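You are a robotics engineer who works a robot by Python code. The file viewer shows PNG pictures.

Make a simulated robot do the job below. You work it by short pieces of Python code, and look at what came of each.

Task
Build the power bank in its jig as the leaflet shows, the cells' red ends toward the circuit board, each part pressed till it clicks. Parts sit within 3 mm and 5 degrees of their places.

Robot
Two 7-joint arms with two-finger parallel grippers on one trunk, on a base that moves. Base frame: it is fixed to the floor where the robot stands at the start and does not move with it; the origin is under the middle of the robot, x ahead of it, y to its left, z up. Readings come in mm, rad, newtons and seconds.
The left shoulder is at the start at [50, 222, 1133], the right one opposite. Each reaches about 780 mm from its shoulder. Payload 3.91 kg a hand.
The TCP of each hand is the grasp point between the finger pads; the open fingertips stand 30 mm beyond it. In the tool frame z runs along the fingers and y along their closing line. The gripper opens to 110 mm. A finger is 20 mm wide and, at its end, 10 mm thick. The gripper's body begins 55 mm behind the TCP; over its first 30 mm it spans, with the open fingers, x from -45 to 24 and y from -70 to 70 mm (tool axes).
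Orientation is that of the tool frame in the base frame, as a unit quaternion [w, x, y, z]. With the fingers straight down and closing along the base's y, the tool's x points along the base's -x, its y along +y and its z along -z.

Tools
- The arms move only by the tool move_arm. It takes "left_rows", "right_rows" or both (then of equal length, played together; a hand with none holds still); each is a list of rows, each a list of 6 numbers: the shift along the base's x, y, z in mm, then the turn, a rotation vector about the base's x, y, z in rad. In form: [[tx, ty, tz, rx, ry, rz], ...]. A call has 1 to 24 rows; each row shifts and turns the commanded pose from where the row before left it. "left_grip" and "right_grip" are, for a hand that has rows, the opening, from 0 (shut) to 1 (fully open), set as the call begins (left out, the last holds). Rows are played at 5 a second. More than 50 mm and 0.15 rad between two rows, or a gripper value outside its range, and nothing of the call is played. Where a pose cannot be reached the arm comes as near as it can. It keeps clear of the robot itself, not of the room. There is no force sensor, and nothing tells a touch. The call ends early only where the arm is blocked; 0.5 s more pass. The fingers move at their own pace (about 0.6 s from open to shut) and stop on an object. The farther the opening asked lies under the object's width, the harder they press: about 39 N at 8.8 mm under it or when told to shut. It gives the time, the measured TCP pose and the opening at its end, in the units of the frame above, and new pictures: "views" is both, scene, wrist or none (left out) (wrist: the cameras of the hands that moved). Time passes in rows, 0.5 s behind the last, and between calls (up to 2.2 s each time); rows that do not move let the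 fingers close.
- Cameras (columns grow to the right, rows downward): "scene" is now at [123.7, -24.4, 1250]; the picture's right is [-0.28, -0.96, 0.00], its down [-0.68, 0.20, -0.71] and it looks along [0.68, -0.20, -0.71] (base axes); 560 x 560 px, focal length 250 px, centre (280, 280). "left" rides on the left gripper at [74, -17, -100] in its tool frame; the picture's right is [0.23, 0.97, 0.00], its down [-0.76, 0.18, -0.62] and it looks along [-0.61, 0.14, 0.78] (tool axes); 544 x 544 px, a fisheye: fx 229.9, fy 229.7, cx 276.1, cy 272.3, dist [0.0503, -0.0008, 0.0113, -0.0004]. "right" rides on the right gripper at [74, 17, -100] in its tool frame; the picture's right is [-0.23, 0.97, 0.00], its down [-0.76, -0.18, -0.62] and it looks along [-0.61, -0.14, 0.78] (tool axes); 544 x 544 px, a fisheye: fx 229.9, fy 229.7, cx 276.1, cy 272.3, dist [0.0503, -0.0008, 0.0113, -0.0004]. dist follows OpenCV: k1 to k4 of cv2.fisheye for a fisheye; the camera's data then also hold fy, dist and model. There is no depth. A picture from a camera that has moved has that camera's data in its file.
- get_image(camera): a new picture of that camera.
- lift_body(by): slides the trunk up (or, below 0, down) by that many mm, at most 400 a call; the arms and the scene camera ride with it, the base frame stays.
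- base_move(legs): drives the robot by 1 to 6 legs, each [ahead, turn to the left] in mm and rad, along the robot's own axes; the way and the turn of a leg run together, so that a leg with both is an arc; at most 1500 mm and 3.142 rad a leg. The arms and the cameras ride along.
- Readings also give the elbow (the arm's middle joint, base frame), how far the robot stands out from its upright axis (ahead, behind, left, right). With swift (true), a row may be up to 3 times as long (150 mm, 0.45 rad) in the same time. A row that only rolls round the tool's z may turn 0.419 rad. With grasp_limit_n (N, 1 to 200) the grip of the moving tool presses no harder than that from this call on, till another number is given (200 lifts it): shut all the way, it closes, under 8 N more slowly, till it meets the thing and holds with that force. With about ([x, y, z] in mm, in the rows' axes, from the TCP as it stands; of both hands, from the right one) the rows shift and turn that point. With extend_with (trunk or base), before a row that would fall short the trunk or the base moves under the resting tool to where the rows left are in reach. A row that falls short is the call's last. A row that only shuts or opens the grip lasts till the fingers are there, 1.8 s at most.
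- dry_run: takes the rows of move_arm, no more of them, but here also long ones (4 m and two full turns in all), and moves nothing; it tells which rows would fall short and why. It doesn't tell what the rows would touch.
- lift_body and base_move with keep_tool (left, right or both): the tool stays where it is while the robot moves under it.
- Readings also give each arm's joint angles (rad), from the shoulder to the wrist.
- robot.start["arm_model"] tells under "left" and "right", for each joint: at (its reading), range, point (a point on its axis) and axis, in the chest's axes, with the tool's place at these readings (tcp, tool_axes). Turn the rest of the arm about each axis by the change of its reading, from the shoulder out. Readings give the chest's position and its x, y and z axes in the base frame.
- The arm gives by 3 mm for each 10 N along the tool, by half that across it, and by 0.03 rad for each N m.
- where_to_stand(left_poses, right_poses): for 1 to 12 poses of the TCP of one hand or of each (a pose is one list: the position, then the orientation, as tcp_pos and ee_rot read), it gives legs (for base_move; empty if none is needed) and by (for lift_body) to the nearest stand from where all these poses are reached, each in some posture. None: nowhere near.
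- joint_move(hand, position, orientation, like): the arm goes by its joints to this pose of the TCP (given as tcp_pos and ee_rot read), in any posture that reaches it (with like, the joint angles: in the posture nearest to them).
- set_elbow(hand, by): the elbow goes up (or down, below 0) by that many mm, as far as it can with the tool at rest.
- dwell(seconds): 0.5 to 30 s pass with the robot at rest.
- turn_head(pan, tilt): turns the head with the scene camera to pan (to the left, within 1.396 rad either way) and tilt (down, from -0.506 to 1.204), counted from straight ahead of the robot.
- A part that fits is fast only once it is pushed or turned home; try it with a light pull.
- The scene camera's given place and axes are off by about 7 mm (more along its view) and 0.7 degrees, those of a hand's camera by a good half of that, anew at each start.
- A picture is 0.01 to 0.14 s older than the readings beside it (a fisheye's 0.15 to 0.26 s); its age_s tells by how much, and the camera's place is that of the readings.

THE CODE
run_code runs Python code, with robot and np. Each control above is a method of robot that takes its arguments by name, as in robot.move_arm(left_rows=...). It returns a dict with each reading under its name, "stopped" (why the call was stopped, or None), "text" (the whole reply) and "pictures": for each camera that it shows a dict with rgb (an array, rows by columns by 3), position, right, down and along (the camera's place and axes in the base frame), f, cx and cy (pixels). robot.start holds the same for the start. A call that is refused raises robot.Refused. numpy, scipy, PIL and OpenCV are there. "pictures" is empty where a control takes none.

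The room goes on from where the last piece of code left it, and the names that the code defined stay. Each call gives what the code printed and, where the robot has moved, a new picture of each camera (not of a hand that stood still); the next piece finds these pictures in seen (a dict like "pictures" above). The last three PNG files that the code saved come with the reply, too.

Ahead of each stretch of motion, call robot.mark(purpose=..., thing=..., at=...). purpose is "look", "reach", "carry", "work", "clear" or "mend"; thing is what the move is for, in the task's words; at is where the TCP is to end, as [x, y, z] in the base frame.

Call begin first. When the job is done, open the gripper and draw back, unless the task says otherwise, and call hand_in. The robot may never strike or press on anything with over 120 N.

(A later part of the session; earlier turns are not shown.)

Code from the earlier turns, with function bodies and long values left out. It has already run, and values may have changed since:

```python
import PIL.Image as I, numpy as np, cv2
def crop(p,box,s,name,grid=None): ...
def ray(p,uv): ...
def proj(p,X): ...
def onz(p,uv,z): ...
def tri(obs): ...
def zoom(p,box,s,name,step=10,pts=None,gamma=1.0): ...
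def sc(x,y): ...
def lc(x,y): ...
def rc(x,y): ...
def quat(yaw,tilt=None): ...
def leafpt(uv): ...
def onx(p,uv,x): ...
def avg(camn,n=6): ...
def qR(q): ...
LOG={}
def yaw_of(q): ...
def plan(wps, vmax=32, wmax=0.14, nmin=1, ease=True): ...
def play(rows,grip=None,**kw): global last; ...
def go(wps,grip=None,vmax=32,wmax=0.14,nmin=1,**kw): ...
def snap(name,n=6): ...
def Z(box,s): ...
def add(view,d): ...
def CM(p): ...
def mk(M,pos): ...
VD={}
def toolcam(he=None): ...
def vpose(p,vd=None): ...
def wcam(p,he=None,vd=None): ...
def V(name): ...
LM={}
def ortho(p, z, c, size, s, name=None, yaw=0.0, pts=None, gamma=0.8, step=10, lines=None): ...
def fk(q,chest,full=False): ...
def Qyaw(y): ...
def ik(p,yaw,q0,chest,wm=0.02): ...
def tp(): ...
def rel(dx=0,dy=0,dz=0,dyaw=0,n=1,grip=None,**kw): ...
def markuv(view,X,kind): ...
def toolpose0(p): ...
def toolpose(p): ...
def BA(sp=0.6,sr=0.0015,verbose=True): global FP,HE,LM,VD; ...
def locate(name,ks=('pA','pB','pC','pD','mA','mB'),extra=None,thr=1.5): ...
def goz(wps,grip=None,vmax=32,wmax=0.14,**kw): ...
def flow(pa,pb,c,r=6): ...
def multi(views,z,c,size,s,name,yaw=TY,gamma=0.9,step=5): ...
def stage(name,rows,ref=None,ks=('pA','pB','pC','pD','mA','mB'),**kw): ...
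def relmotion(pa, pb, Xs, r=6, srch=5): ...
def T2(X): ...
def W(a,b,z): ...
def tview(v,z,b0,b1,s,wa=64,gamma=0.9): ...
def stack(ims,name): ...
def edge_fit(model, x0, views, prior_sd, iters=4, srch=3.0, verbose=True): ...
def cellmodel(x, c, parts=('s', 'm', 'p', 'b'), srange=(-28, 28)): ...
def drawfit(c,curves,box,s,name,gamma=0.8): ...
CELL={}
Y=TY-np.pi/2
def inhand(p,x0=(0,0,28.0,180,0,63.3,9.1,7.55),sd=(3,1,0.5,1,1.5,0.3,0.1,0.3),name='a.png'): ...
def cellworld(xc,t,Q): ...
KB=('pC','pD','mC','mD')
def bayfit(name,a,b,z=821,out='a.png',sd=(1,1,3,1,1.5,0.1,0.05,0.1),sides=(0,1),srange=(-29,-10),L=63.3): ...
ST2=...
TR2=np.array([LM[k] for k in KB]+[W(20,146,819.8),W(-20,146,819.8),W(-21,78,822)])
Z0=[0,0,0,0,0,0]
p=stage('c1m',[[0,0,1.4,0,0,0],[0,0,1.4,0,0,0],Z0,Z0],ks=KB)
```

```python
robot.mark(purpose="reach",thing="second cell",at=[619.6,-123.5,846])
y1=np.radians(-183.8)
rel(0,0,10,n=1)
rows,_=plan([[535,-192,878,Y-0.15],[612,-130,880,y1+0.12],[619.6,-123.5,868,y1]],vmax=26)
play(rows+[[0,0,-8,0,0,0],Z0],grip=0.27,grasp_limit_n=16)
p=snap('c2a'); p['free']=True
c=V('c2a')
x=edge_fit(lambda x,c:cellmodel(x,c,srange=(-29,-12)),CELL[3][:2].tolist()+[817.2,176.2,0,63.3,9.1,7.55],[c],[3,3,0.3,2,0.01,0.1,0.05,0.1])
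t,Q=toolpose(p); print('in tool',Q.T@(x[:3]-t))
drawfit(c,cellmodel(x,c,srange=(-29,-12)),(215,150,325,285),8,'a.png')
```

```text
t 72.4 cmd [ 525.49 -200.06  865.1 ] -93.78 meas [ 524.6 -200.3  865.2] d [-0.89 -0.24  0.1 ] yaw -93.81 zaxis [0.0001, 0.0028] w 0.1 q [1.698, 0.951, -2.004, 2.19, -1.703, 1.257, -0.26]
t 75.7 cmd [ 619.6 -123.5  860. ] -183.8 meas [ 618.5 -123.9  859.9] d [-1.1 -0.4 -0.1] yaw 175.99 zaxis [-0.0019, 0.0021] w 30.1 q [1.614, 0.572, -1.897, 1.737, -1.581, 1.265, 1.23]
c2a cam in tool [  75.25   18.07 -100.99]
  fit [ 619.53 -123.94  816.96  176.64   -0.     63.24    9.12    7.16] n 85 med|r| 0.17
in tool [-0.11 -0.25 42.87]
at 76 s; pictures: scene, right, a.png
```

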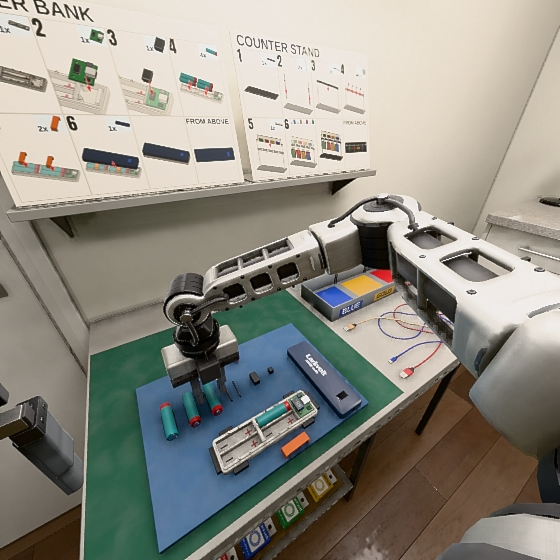

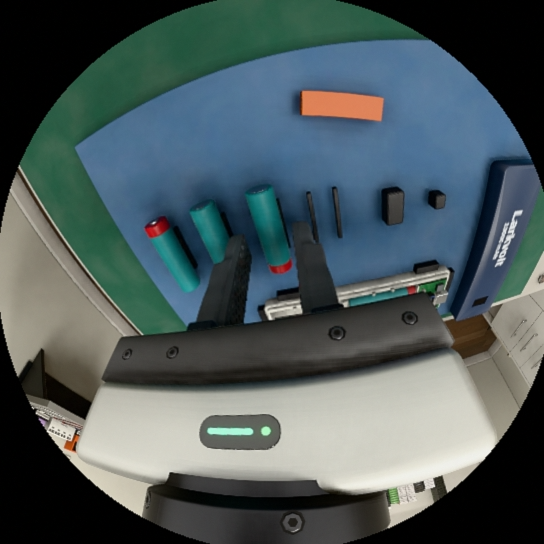

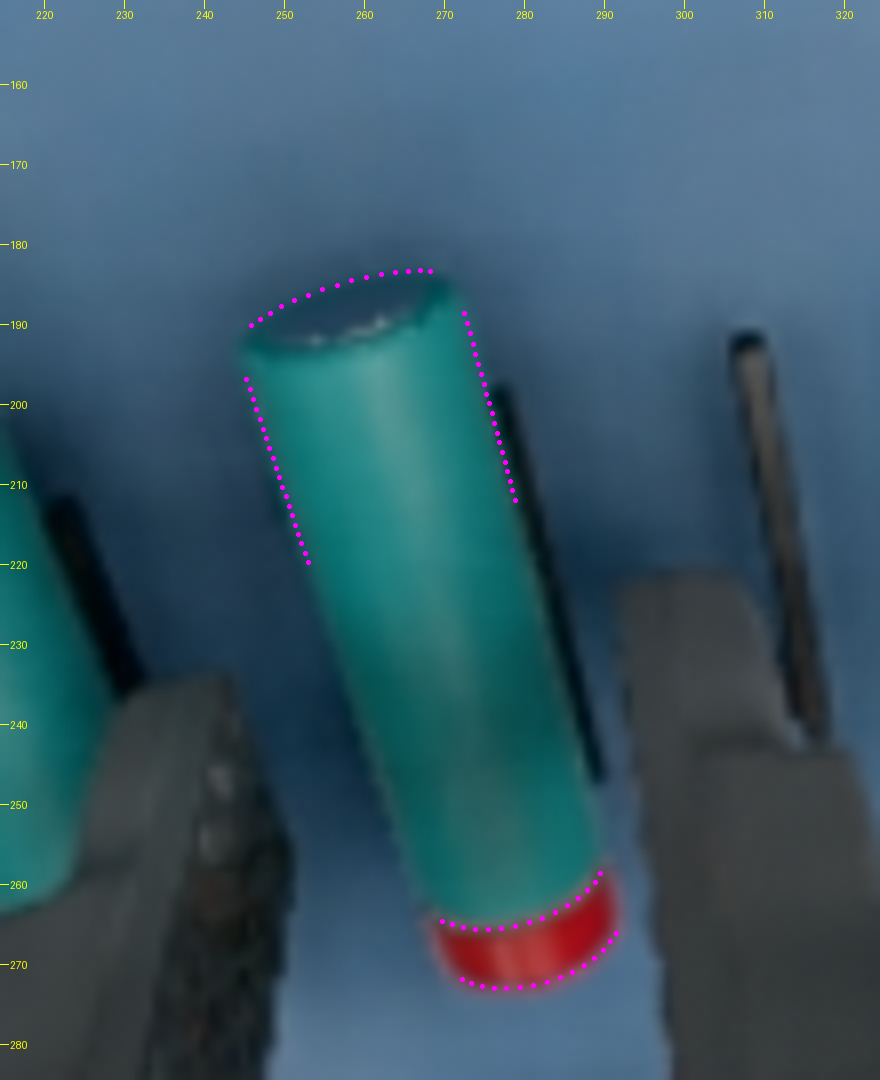

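```python
play([[0,0,-8,0,0,0],[0,0,-5,0,0,0],[0,0,-1.5,0,0,0]])
rel(n=1,grip=0.0,grasp_limit_n=16)
p=snap('c2b'); xc=inhand(p,x0=(0,0,28.3,180,0,63.3,9.1,7.55),sd=(3,1,0.3,1,0.2,0.2,0.1,0.2),name='b.png')
tgt=W(-11.2,42.0,864)
robot.mark(purpose="carry",thing="second cell",at=[float(tgt[0]),float(tgt[1]),858.5])
rows,_=plan([[619.6,-123.5,868,y1],[607,-131,882,y1+0.17],[tgt[0]+5,tgt[1]+3,879,Y-0.06],list(tgt+[-0.3,0,2])+[Y]],vmax=24)
play(rows+[Z0,Z0])
p=snap('c2c'); p['free']=True
t,Q=locate('c2c',KB)
print({k:flow(LOG['c2b'],p,c,r=4).tolist() for k,c in dict(red=(274,279)).items()})
cellworld(xc,t,Q)
xc2=inhand(p,x0=xc,sd=(3,1,0.3,1,0.2,0.1,0.1,0.2)); cellworld(xc2,t,Q)
```

```text
t 76.7 cmd [ 619.6 -123.5  845.5] -183.8 meas [ 618.6 -124.4  846.1] d [-1.  -0.9  0.6] yaw 176.1 zaxis [-0.0019, 0.0021] w 30.1 q [1.587, 0.565, -1.909, 1.721, -1.606, 1.241, 1.229]
t 77.9 cmd [ 619.6 -123.5  845.5] -183.8 meas [ 618.6 -124.1  846. ] d [-1.  -0.6  0.5] yaw 176.1 zaxis [-0.0019, 0.0041] w 17.3 q [1.587, 0.565, -1.909, 1.723, -1.606, 1.241, 1.229]
c2b cam in tool [  74.86   17.24 -100.93]
  fit [ -0.22  -0.05  28.36 179.44  -0.03  63.21   9.2    7.47] n 86 med|r| 0.15
t 81.2 cmd [ 503.04 -198.73  866.  ] -93.78 meas [ 501.2 -197.4  865.4] d [-1.84  1.33 -0.6 ] yaw -93.81 zaxis [0.0015, 0.0014] w 17.3 q [1.662, 0.97, -2.002, 2.269, -1.765, 1.265, -0.188]
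c2c cam in tool [  72.88   17.74 -100.57]
c2c tool [ 502.98 -197.49  864.45] -cmd [-0.06  1.25 -1.55] yaw -93.82 tilt [0.0003, 0.0007] res {'pC': [-0.0, -0.1], 'pD': [0.2, -0.2], 'mC': [-0.1, 0.1], 'mD': [-0.0, 0.1]}
{'red': [1.63, 0.65]}
  cell centre [-11.68  43.02 836.09] red end [-11.4   11.32 836.09] other end [-11.97  74.72 836.1 ]
  fit [ -0.76   0.04  29.36 178.96  -2.89  63.2    9.03   7.41] n 84 med|r| 0.2
  cell centre [-11.6   42.49 835.1 ] red end [-11.05  10.83 836.68] other end [-12.14  74.14 833.52]
at 81 s; pictures: scene, right, b.png, a.png
```

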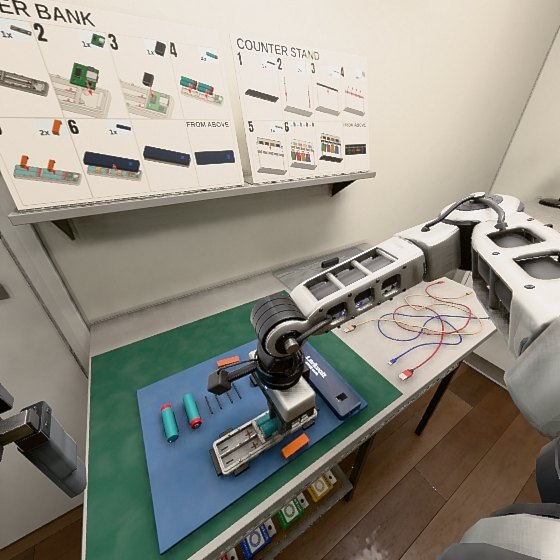

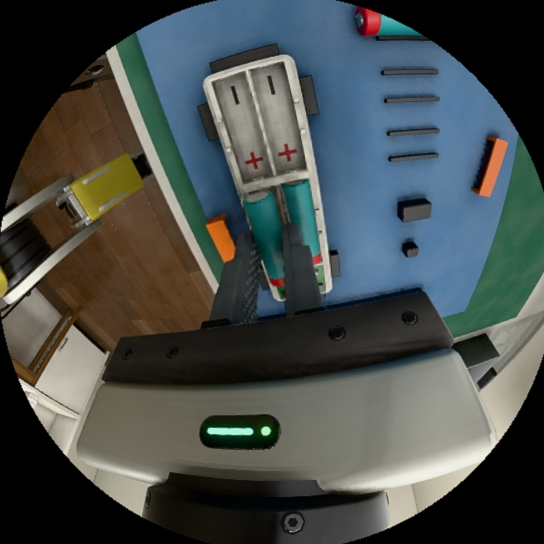

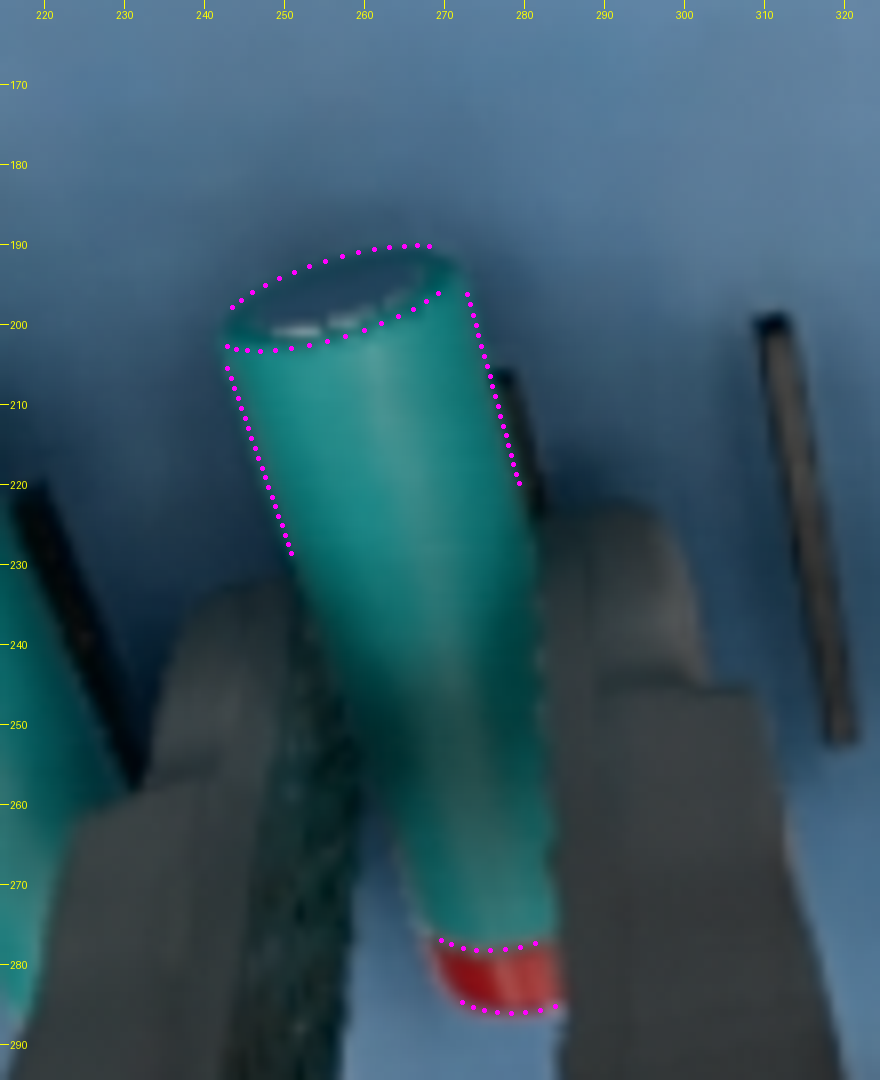

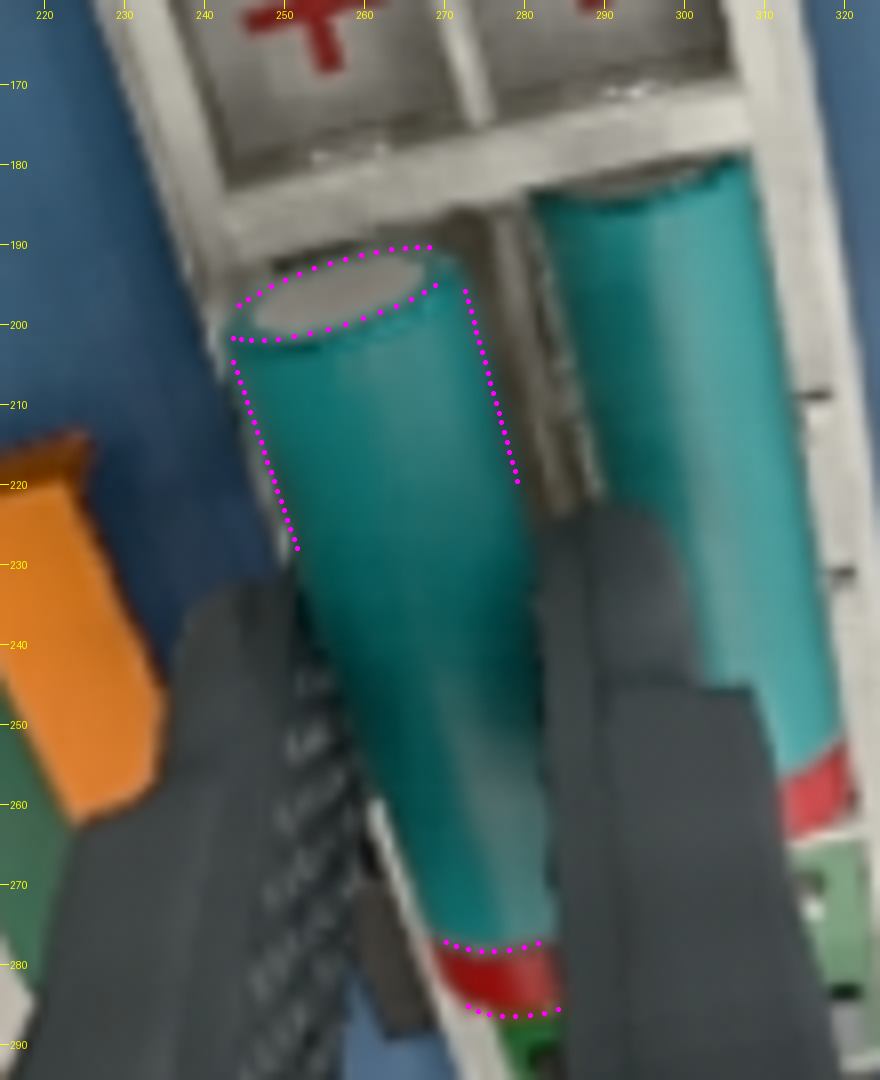

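```python
p=stage('c2d',[[0.4,-1.05,-2,0,0,0],[0,0,-2.5,0,0,0],[0,0,-1.5,0,0,0],Z0],ks=KB)
t,Q=vpose(p,VD['c2d']); cellworld(xc,t,Q)
zoom(p,(215,160,325,295),8,'a.png',gamma=0.8)
```

```text
t 82.1 cmd [ 503.44 -199.78  860.  ] -93.78 meas [ 501.4 -198.   859.2] d [-2.04  1.78 -0.8 ] yaw -93.89 zaxis [0.0015, 0.0014] w 17.3 q [1.648, 0.972, -2.009, 2.262, -1.784, 1.255, -0.19]
c2d cam in tool [  70.9    19.18 -100.87]
c2d tool [ 503.22 -199.49  859.09] -cmd [-0.22  0.3  -0.91] yaw -93.94 tilt [0.0007, 0.0007] res {'pC': [-0.1, 0.0], 'pD': [0.5, -0.2], 'mC': [-0.1, -0.0], 'mD': [-0.0, 0.2]}
  cell centre [-11.3   41.04 830.73] red end [-11.08   9.34 830.72] other end [-11.52  72.74 830.74]
at 82 s; pictures: scene, right, a.png
```

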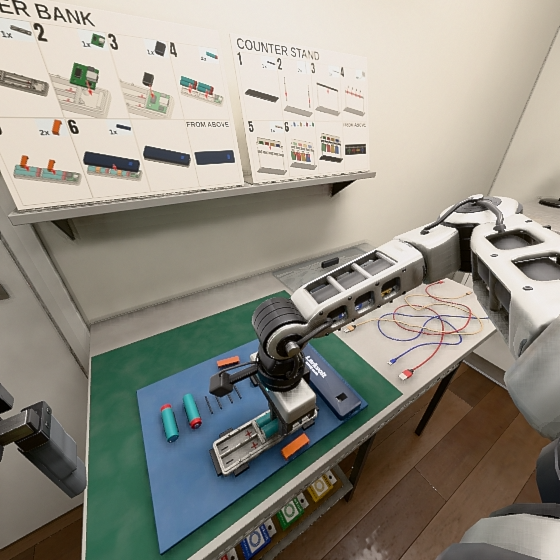

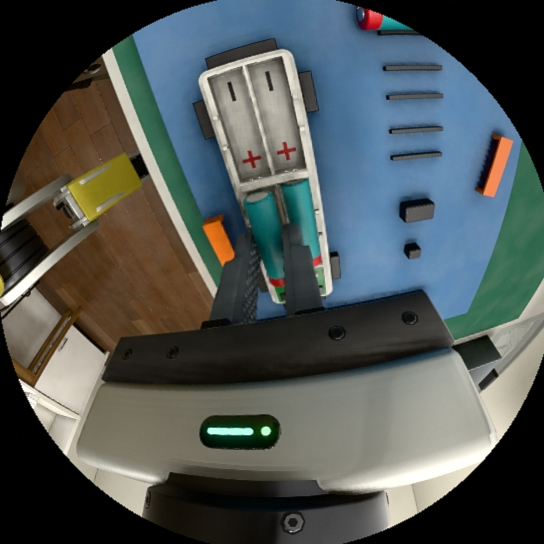

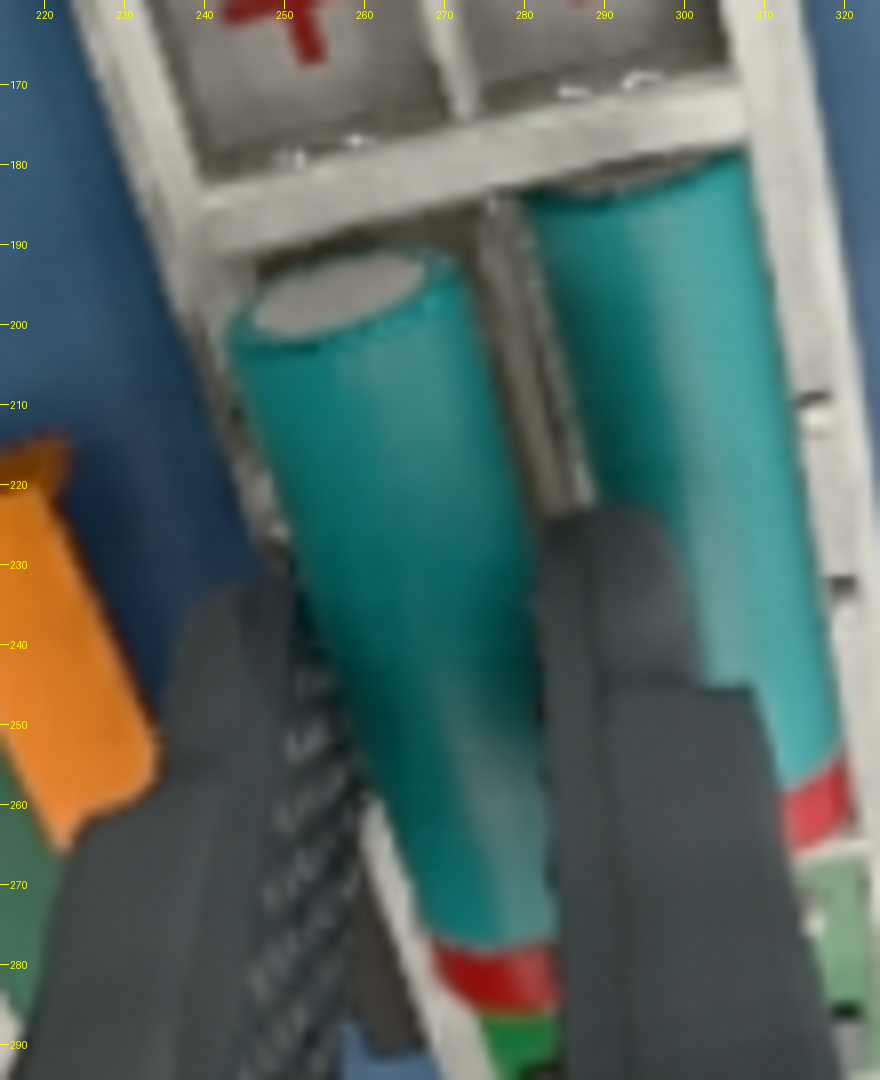

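```python
p=stage('c2e',[[0.1,0.9,-1.2,0,0,0],Z0,Z0],ks=KB)
t,Q=vpose(p,VD['c2e']); cc=cellworld(xc,t,Q)
if abs(cc[1]-42)<0.45 and abs(cc[0]+11.2)<0.6:
    play([Z0,Z0,[0,0,4,0,0,0],[0,0,4.5,0,0,0],Z0,Z0],grip=0.2)
    p=snap('c2f'); locate('c2f',KB)
    x=bayfit('c2f',-11.2,42,z=824,sd=(1,0.3,3,1,1.5,0.1,0.05,0.1))
```

```text
t 82.8 cmd [ 503.54 -198.88  858.8 ] -93.78 meas [ 502.5 -198.5  858. ] d [-1.04  0.38 -0.8 ] yaw -93.81 zaxis [0.0001, 0.0028] w 17.3 q [1.644, 0.97, -2.011, 2.26, -1.785, 1.253, -0.19]
c2e cam in tool [  72.69   17.12 -102.  ]
c2e tool [ 502.84 -199.08  857.18] -cmd [-0.7  -0.2  -1.62] yaw -93.88 tilt [0.0003, 0.0017] res {'pC': [-0.0, -0.0], 'pD': [0.2, -0.2], 'mC': [-0.1, 0.1], 'mD': [-0.0, 0.2]}
  cell centre [-11.72  41.45 828.81] red end [-11.47   9.75 828.77] other end [-11.97  73.15 828.85]
at 83 s; pictures: scene
```

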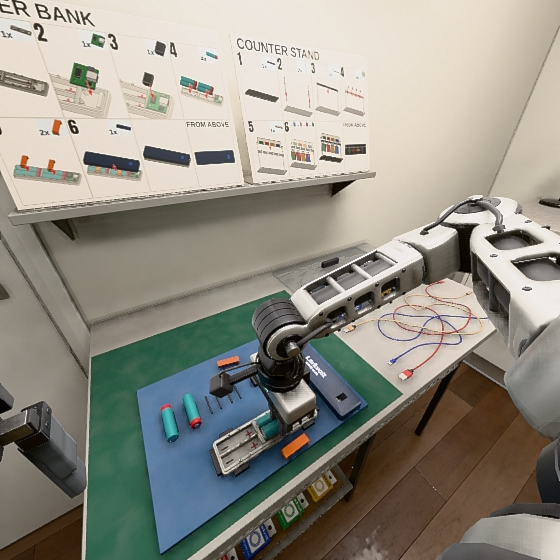

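```python
play([[0.4,0.5,0.3,0,0,0],Z0])
play([Z0,Z0,[0,0,4,0,0,0],[0,0,4.7,0,0,0],Z0,Z0],grip=0.2)
p=snap('c2f'); locate('c2f',KB)
x=bayfit('c2f',-11.2,42,z=824,sd=(1,0.3,3,1,1.5,0.1,0.05,0.1))
```

```text
t 83.3 cmd [ 503.94 -198.38  859.1 ] -93.78 meas [ 502.5 -198.5  858. ] d [-1.44 -0.12 -1.1 ] yaw -93.81 zaxis [0.0001, 0.0028] w 17.3 q [1.644, 0.972, -2.011, 2.26, -1.785, 1.253, -0.19]
t 85.6 cmd [ 503.94 -198.38  867.8 ] -93.78 meas [ 502.7 -199.7  867.4] d [-1.24 -1.32 -0.4 ] yaw -93.81 zaxis [0.0, 0.0] w 26.4 q [1.662, 0.977, -1.995, 2.267, -1.761, 1.271, -0.197]
c2f cam in tool [ 73.95  17.93 -99.4 ]
c2f tool [ 503.39 -199.42  865.72] -cmd [-0.55 -1.03 -2.08] yaw -93.83 tilt [0.0012, -0.0006] res {'pC': [-0.1, -0.1], 'pD': [0.3, -0.2], 'mC': [-0.1, 0.0], 'mD': [-0.0, 0.3]}
  fit [ 502.22 -200.11  823.38  -93.72    2.54   63.29    9.09    7.59] n 77 med|r| 0.11
  in tray [-12.23  40.56 823.38] yaw 0.06 pitch 2.54
at 86 s; pictures: scene, right, a.png
```

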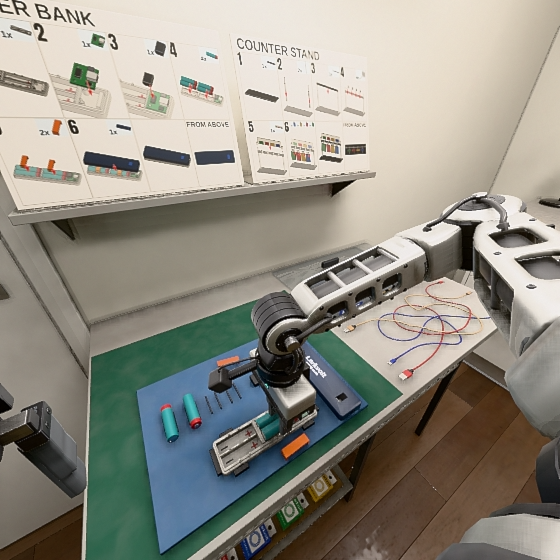

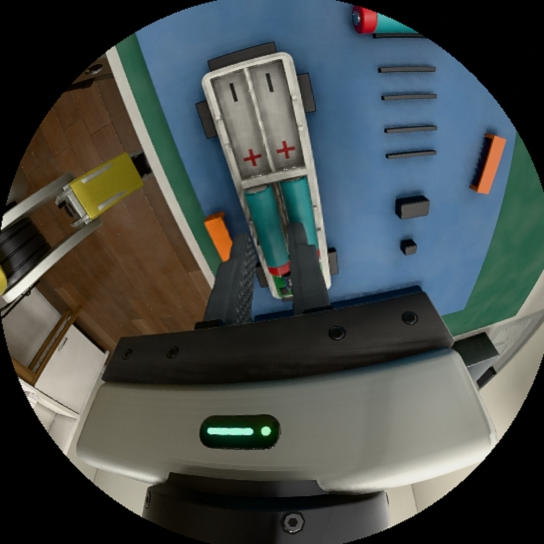

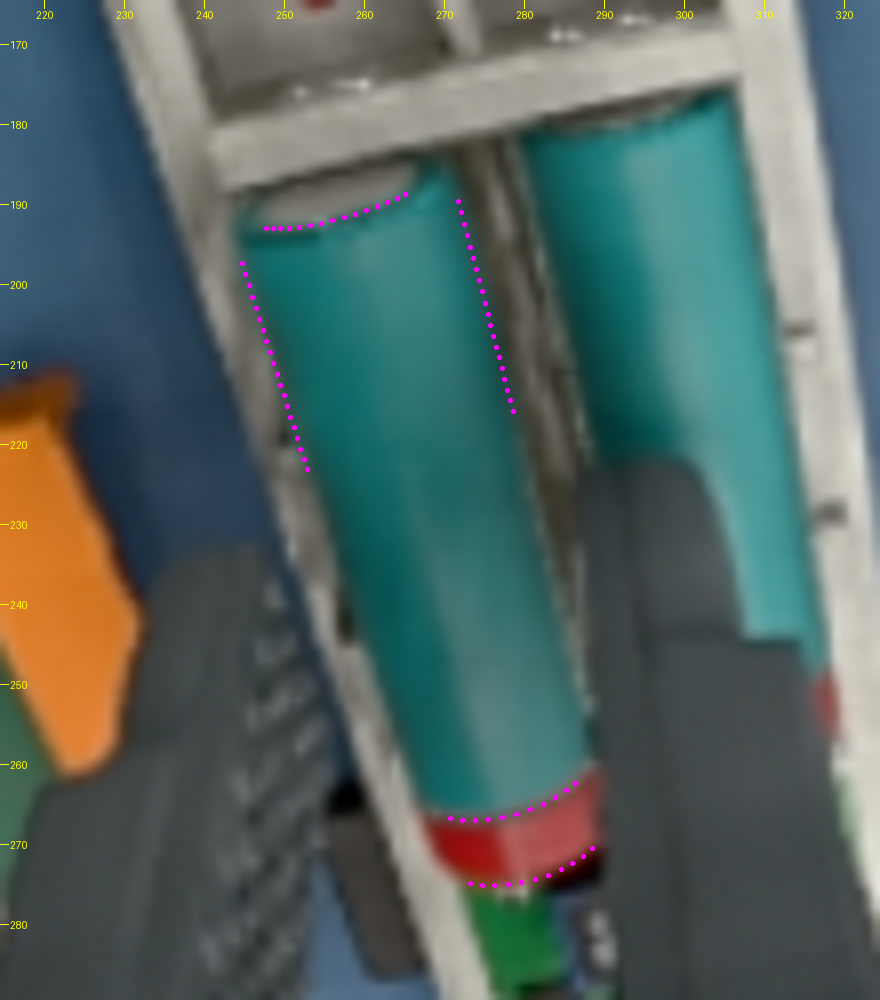

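```python
robot.mark(purpose="work",thing="second cell",at=[503.7,-198.5,858])
play([[0,0,2.5,0,0,0]])
play([Z0,[0,0,-2.5,0,0,0],[0,0,-2.5,0,0,0],Z0],grip=0.0)
p=snap('c2g'); locate('c2g',KB)
zoom(p,(215,160,325,295),8,'a.png',gamma=0.8)
SC=avg('scene',6); zoom(SC,(240,385,330,450),12,'b.png')
```

```text
t 86.2 cmd [ 503.94 -198.38  870.3 ] -93.78 meas [ 501.7 -199.5  868.2] d [-2.24 -1.12 -2.1 ] yaw -93.81 zaxis [0.0015, 0.0014] w 21.9 q [1.667, 0.979, -1.991, 2.269, -1.754, 1.276, -0.199]
t 88.0 cmd [ 503.94 -198.38  865.3 ] -93.78 meas [ 501.9 -199.1  866.1] d [-2.04 -0.72  0.8 ] yaw -93.81 zaxis [0.0029, 0.0027] w 0.1 q [1.709, 0.97, -2.035, 2.271, -1.742, 1.253, -0.194]
c2g cam in tool [  73.19   18.87 -100.14]
c2g tool [ 503.26 -199.36  864.63] -cmd [-0.68 -0.98 -0.67] yaw -93.84 tilt [0.0034, 0.0012] res {'pC': [-0.1, -0.1], 'pD': [0.5, -0.3], 'mC': [-0.1, 0.2], 'mD': [-0.0, 0.1]}
at 88 s; pictures: scene, right, a.png, b.png
```

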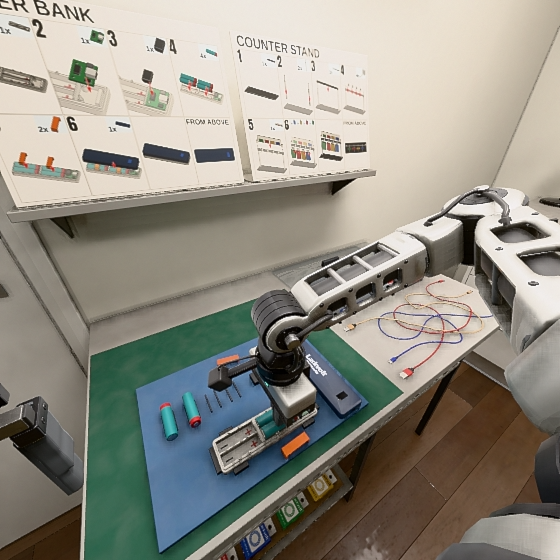

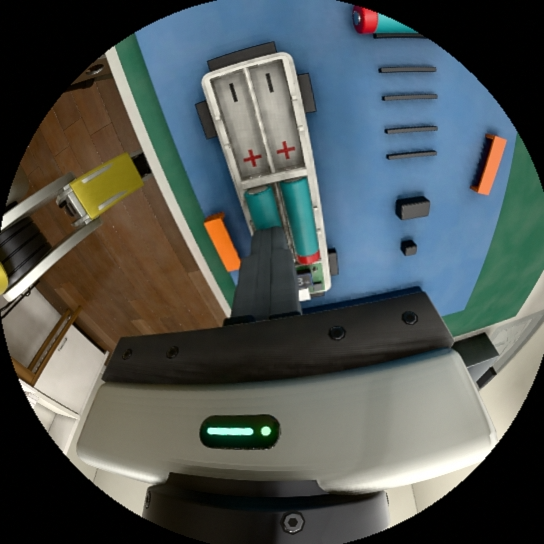

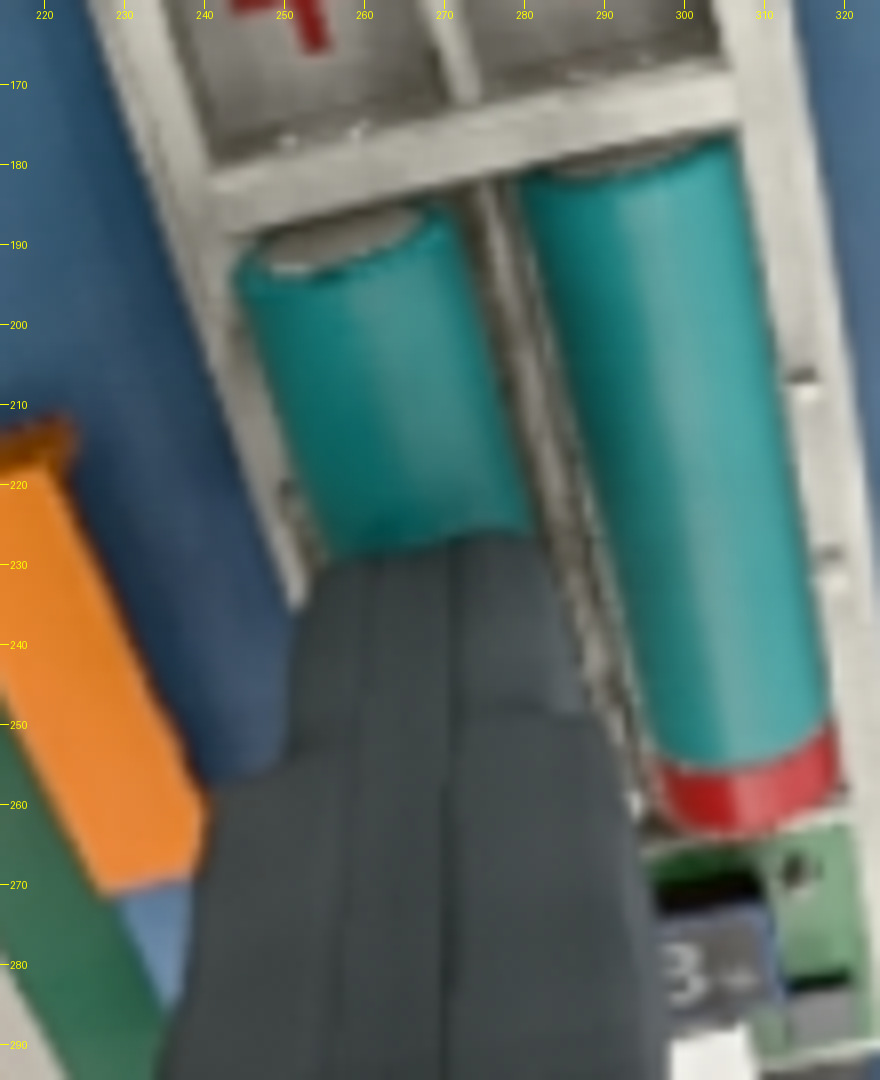

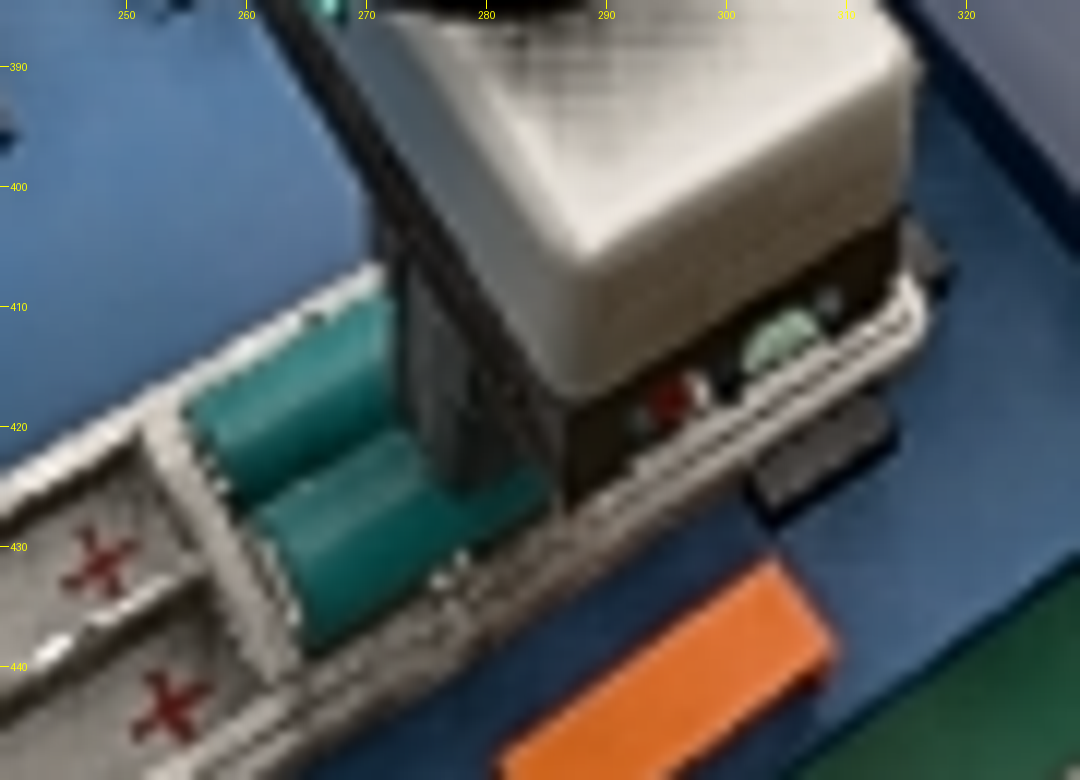

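```python
p=stage('c2h',[[0.3,0.8,-1.5,0,0,0],[0.2,0.4,-2,0,0,0],[0,0,-2,0,0,0],[0,0,-2,0,0,0],Z0,Z0],ks=KB)
zoom(p,(215,160,325,295),8,'a.png',gamma=0.8)
```

```text
t 89.3 cmd [ 504.44 -197.18  857.8 ] -93.78 meas [ 502.  -197.4  858.6] d [-2.44 -0.22  0.8 ] yaw -93.81 zaxis [0.0014, -0.0015] w 0.1 q [1.689, 0.958, -2.04, 2.262, -1.765, 1.243, -0.183]
c2h cam in tool [  71.99   19.2  -100.97]
c2h tool [ 503.39 -197.97  857.35] -cmd [-1.05 -0.78 -0.45] yaw -93.77 tilt [0.0022, -0.0024] res {'pC': [-0.1, -0.1], 'pD': [0.4, -0.4], 'mC': [-0.2, 0.1], 'mD': [0.0, 0.2]}
at 89 s; pictures: scene, right, a.png
```

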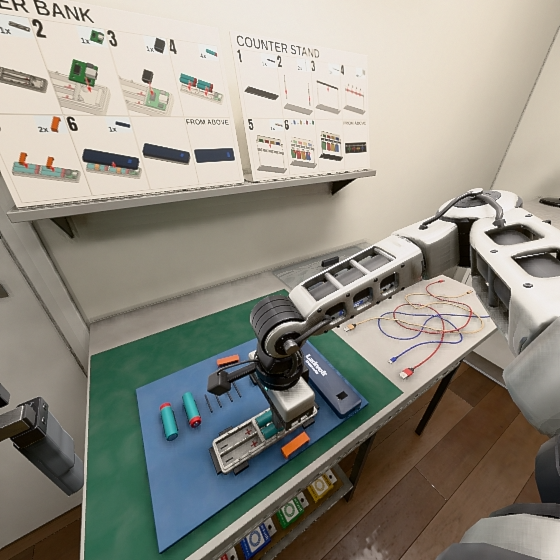

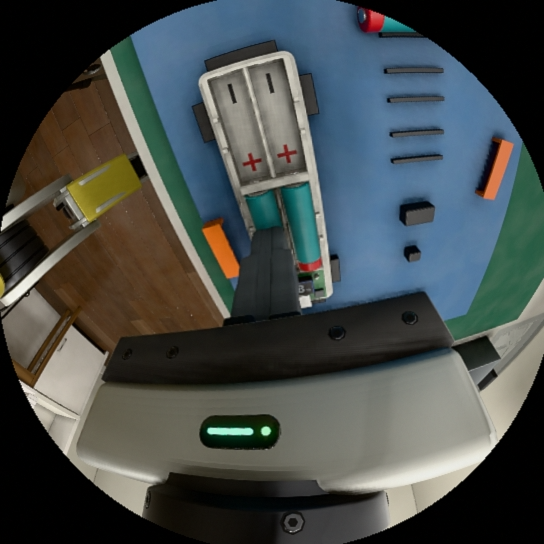

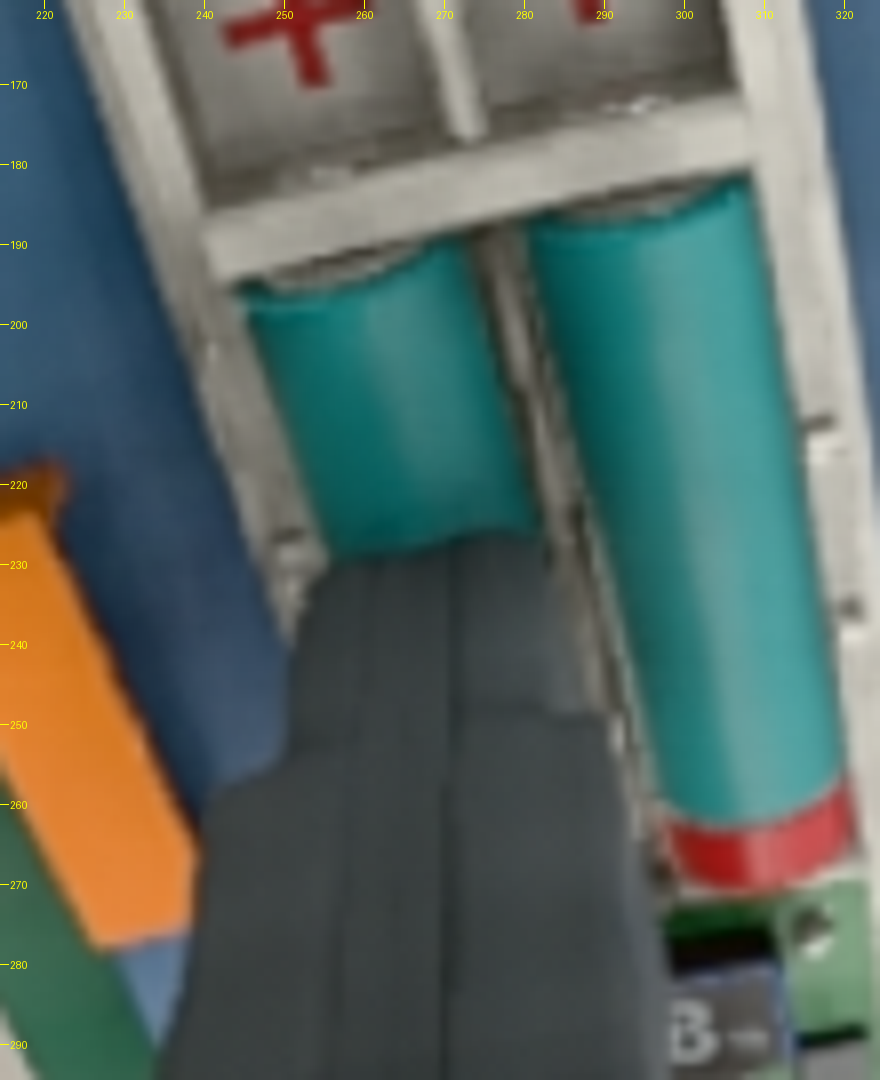

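```python
p=stage('c2i',[[0,0,-2.5,0,0,0],[0,0,-2.5,0,0,0],Z0],ks=KB)
robot.mark(purpose="clear",thing="second cell",at=[504.4,-197.2,876])
play([[0,0,6,0,0,0],[0,0,10,0,0,0]])
play([[0,0,6,0,0,0],Z0,Z0],grip=0.27)
p=snap('c2j'); p['free']=True; locate('c2j',KB)
x=bayfit('c2j',-11.2,42,z=819,sd=(1,1,0.3,1,0.3,0.1,0.05,0.1),out='a.png')
x=bayfit('c2j',11.2,42,z=819,sd=(1,1,0.3,1,0.3,0.1,0.05,0.1),out='b.png')
stack([tview('c2j',824,0,160,8,wa=56),tview('c2i',824,0,160,8,wa=56)],'c.png')
```

```text
t 90.0 cmd [ 504.44 -197.18  852.8 ] -93.78 meas [ 502.1 -197.3  858.1] d [-2.34 -0.12  5.3 ] yaw -93.81 zaxis [0.0042, -0.0016] w 0.1 q [1.684, 0.956, -2.04, 2.258, -1.766, 1.241, -0.185]
c2i cam in tool [  71.99   19.38 -100.91]
c2i tool [ 503.35 -197.92  856.96] -cmd [-1.09 -0.73  4.16] yaw -93.78 tilt [0.0039, -0.0024] res {'pC': [-0.1, -0.1], 'pD': [0.4, -0.3], 'mC': [-0.1, 0.1], 'mD': [0.0, 0.4]}
t 90.8 cmd [ 504.44 -197.18  868.8 ] -93.78 meas [ 501.9 -196.9  868.2] d [-2.54  0.28 -0.6 ] yaw -93.81 zaxis [0.0028, -0.0001] w 0.1 q [1.707, 0.969, -2.023, 2.272, -1.737, 1.262, -0.192]
t 91.5 cmd [ 504.44 -197.18  874.8 ] -93.78 meas [ 502.6 -198.5  874.7] d [-1.84 -1.32 -0.1 ] yaw -93.73 zaxis [0.0001, 0.0028] w 30.2 q [1.719, 0.974, -2.012, 2.279, -1.719, 1.274, -0.195]
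c2j cam in tool [  72.09   17.76 -100.4 ]
c2j tool [ 503.23 -198.09  873.14] -cmd [-1.21 -0.91 -1.66] yaw -93.79 tilt [-0.0, 0.0006] res {'pC': [-0.0, -0.2], 'pD': [0.3, -0.2], 'mC': [-0.1, 0.1], 'mD': [-0.0, 0.2]}
  fit [ 503.91 -198.86  818.93  -93.32   -0.12   63.28    9.74    8.68] n 77 med|r| 0.12
  in tray [-10.62  41.91 818.93] yaw 0.45 pitch -0.12
  fit [ 525.81 -200.7   818.97  -94.43    0.     63.3     9.08    7.55] n 55 med|r| 0.16
  in tray [ 11.35  41.52 818.97] yaw -0.65 pitch 0.0
at 92 s; pictures: scene, right, a.png, b.png, c.png
```

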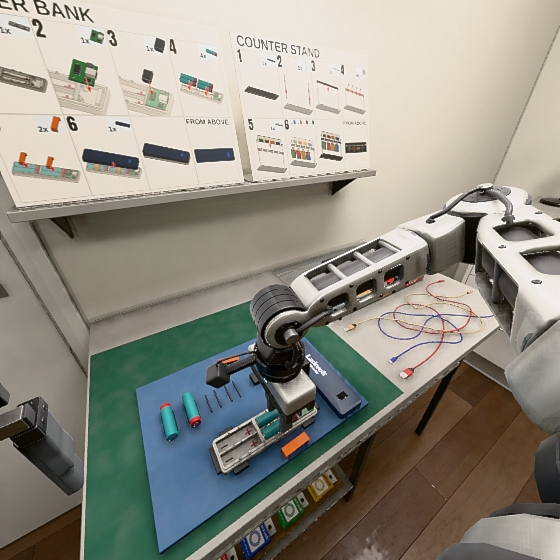

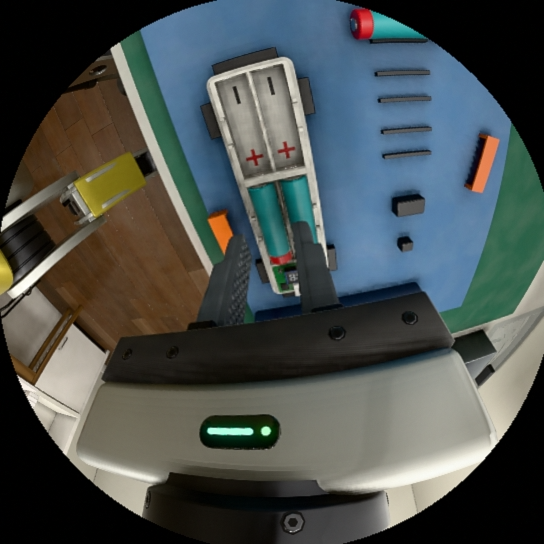

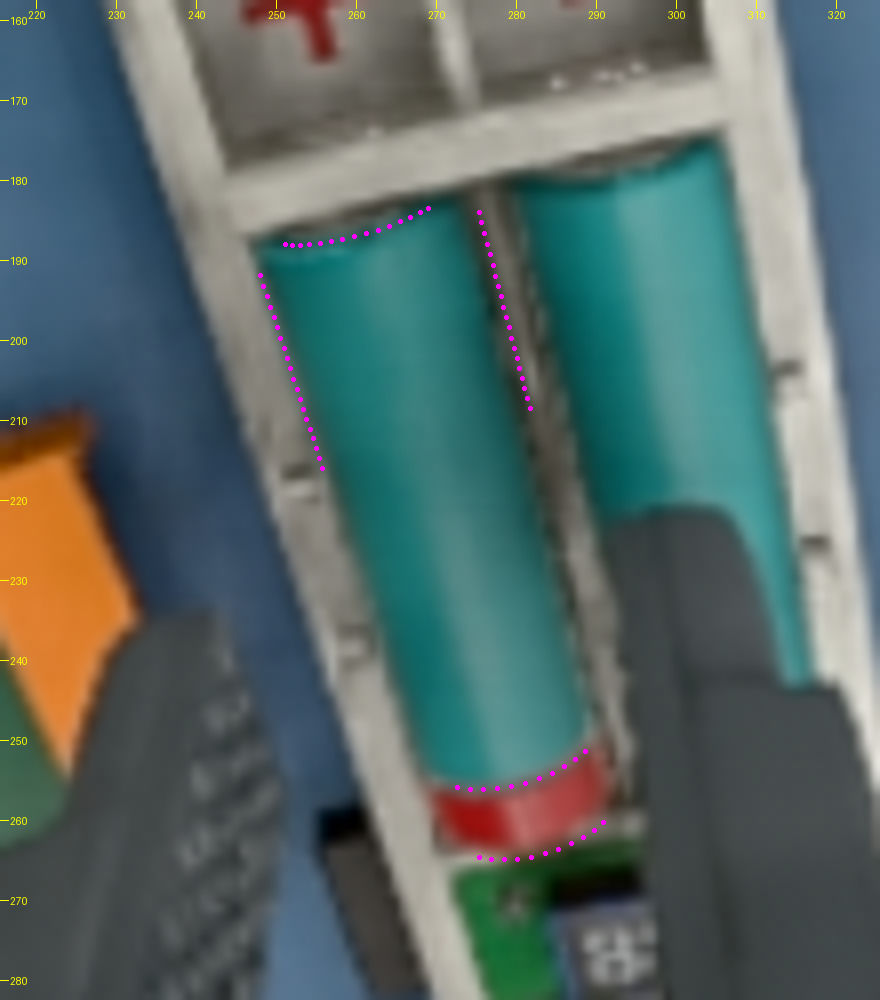

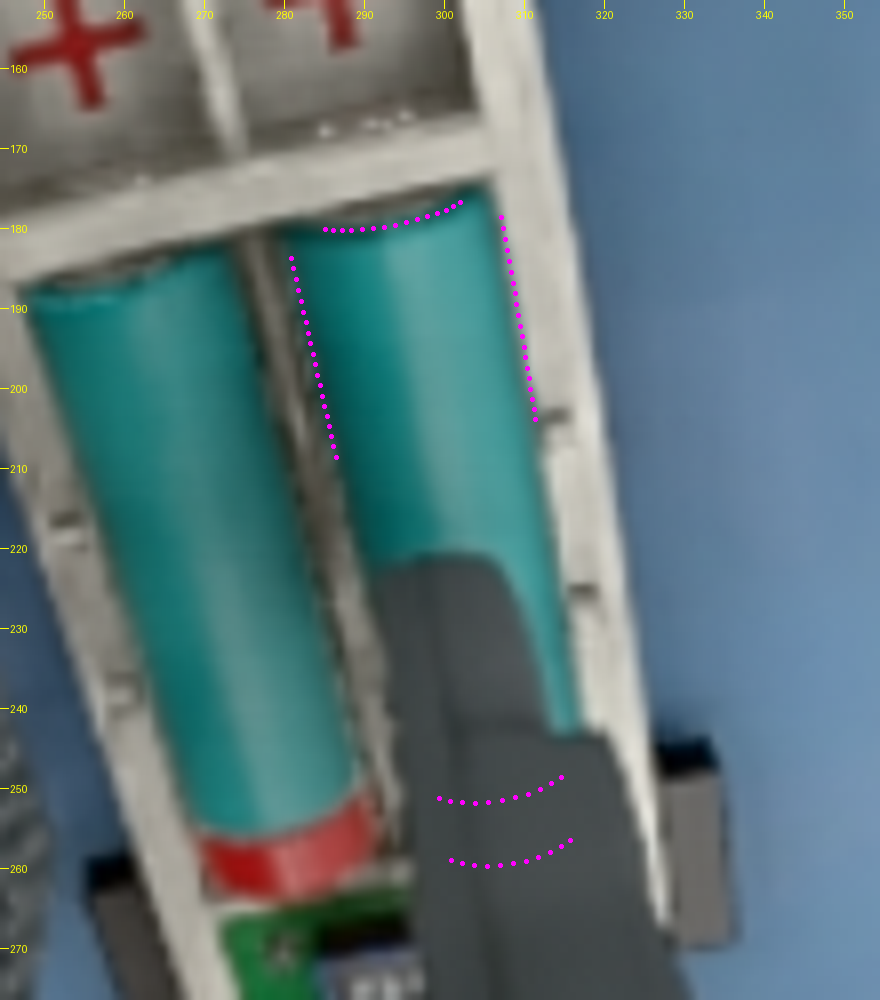

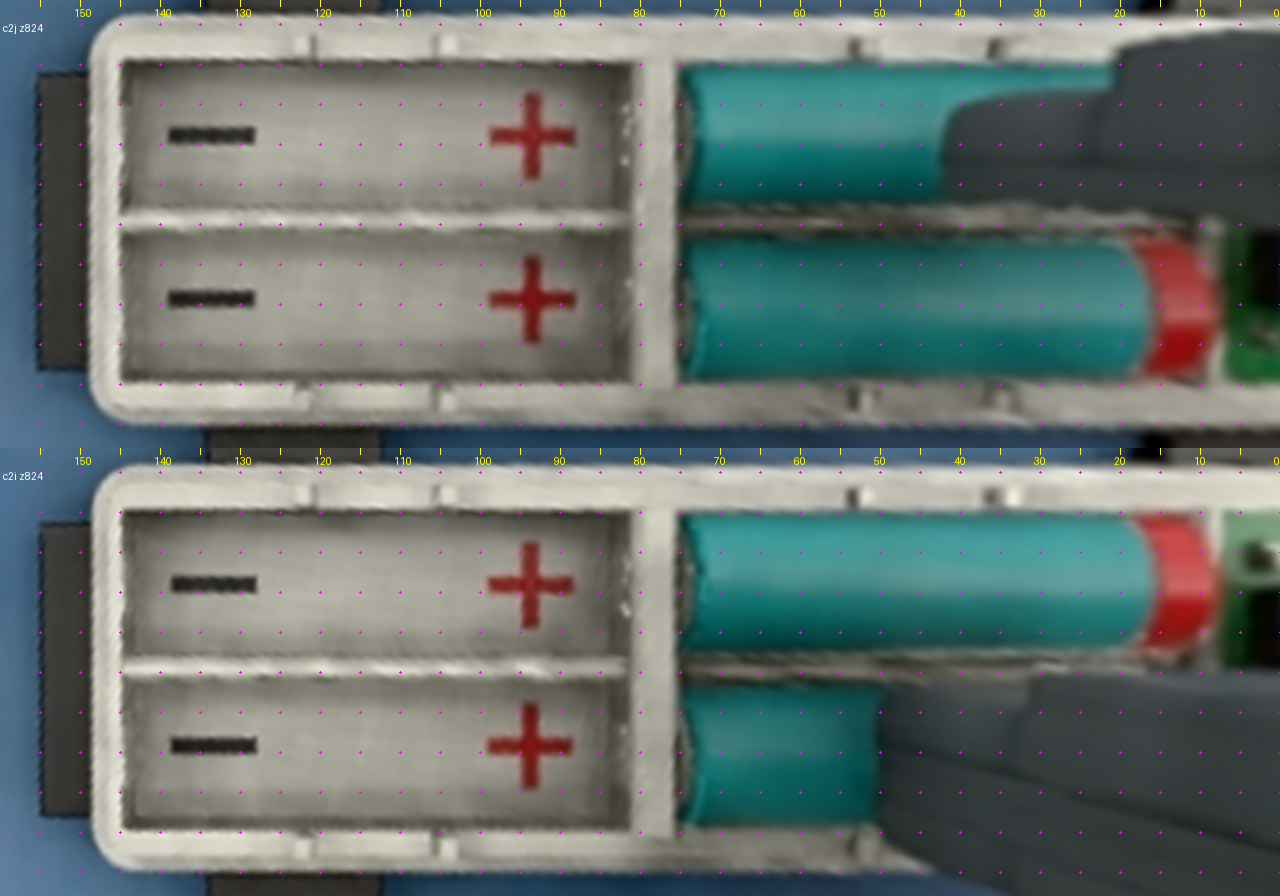

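```python
robot.mark(purpose="reach",thing="third cell",at=[622.3,-83.5,845.5])
rows,_=plan([[516,-186,882,Y-0.15],[614,-91,881,y1+0.12],[622.5,-83.3,868,y1]],vmax=26)
play(rows+[[0,0,-11,0,0,0],[0,0,-8.5,0,0,0],[0,0,-3,0,0,0]],grip=0.27)
rel(n=1,grip=0.0,grasp_limit_n=16)
p=snap('c3b'); xc=inhand(p,x0=(0,0,28.3,180,0,63.3,9.1,7.55),sd=(3,1,0.3,1,0.2,0.2,0.1,0.2),name='b.png')
if 16.5<p['w']<18.5:
    tgt=W(11.2,113.9-xc[0],866)
    robot.mark(purpose="carry",thing="third cell",at=[float(tgt[0]),float(tgt[1]),853])
    rows,_=plan([[622.5,-83.3,868,y1],[612,-88,882,y1+0.17],[tgt[0]+5,tgt[1]+2,879,Y-0.06],list(tgt)+[Y]],vmax=24)
    play(rows+[Z0,Z0])
    p=snap('c3c'); p['free']=True
    t,Q=locate('c3c',('mC',)); cellworld(xc,t,Q)
    zoom(p,(175,135,335,295),7,'a.png',gamma=0.8,pts=proj(V('c3c'),[W(a,b,819.8) for a in(-20.8,20.8) for b in (146.3,130,115)]+[LM['j4'],LM['j5'],LM['j6'],LM['pC'],LM['mC']]))
```

```text
t 95.1 cmd [622.5 -83.3 845.5] -183.8 meas [621.5 -84.8 846.3] d [-1.  -1.5  0.8] yaw 176.33 zaxis [-0.004, 0.0001] w 30.2 q [1.566, 0.442, -1.895, 1.648, -1.599, 1.246, 1.274]
t 96.2 cmd [622.5 -83.3 845.5] -183.8 meas [621.5 -84.5 846.2] d [-1.  -1.2  0.7] yaw 176.33 zaxis [-0.002, 0.0001] w 17.6 q [1.566, 0.442, -1.895, 1.648, -1.599, 1.244, 1.274]
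c3b cam in tool [ 76.15  17.16 -99.85]
  fit [ -0.77   0.04  28.33 179.4   -0.4   63.24   9.21   7.49] n 86 med|r| 0.15
t 99.6 cmd [ 530.48 -127.69  866.  ] -93.78 meas [ 528.9 -127.1  865.3] d [-1.58  0.59 -0.7 ] yaw -93.73 zaxis [-0.0042, 0.0016] w 17.6 q [1.667, 0.679, -1.962, 2.112, -1.676, 1.251, -0.072]
c3c cam in tool [  72.03   18.74 -100.39]
c3c tool [ 529.58 -128.5   865.64] -cmd [-0.9  -0.81 -0.36] yaw -93.78 tilt [-0.0022, 0.0] res {'mC': [-0.0, 0.1]}
  cell centre [ 10.32 113.03 837.31] red end [ 10.65  81.34 837.53] other end [  9.99 144.73 837.08]
at 100 s; pictures: scene, right, b.png, a.png
```

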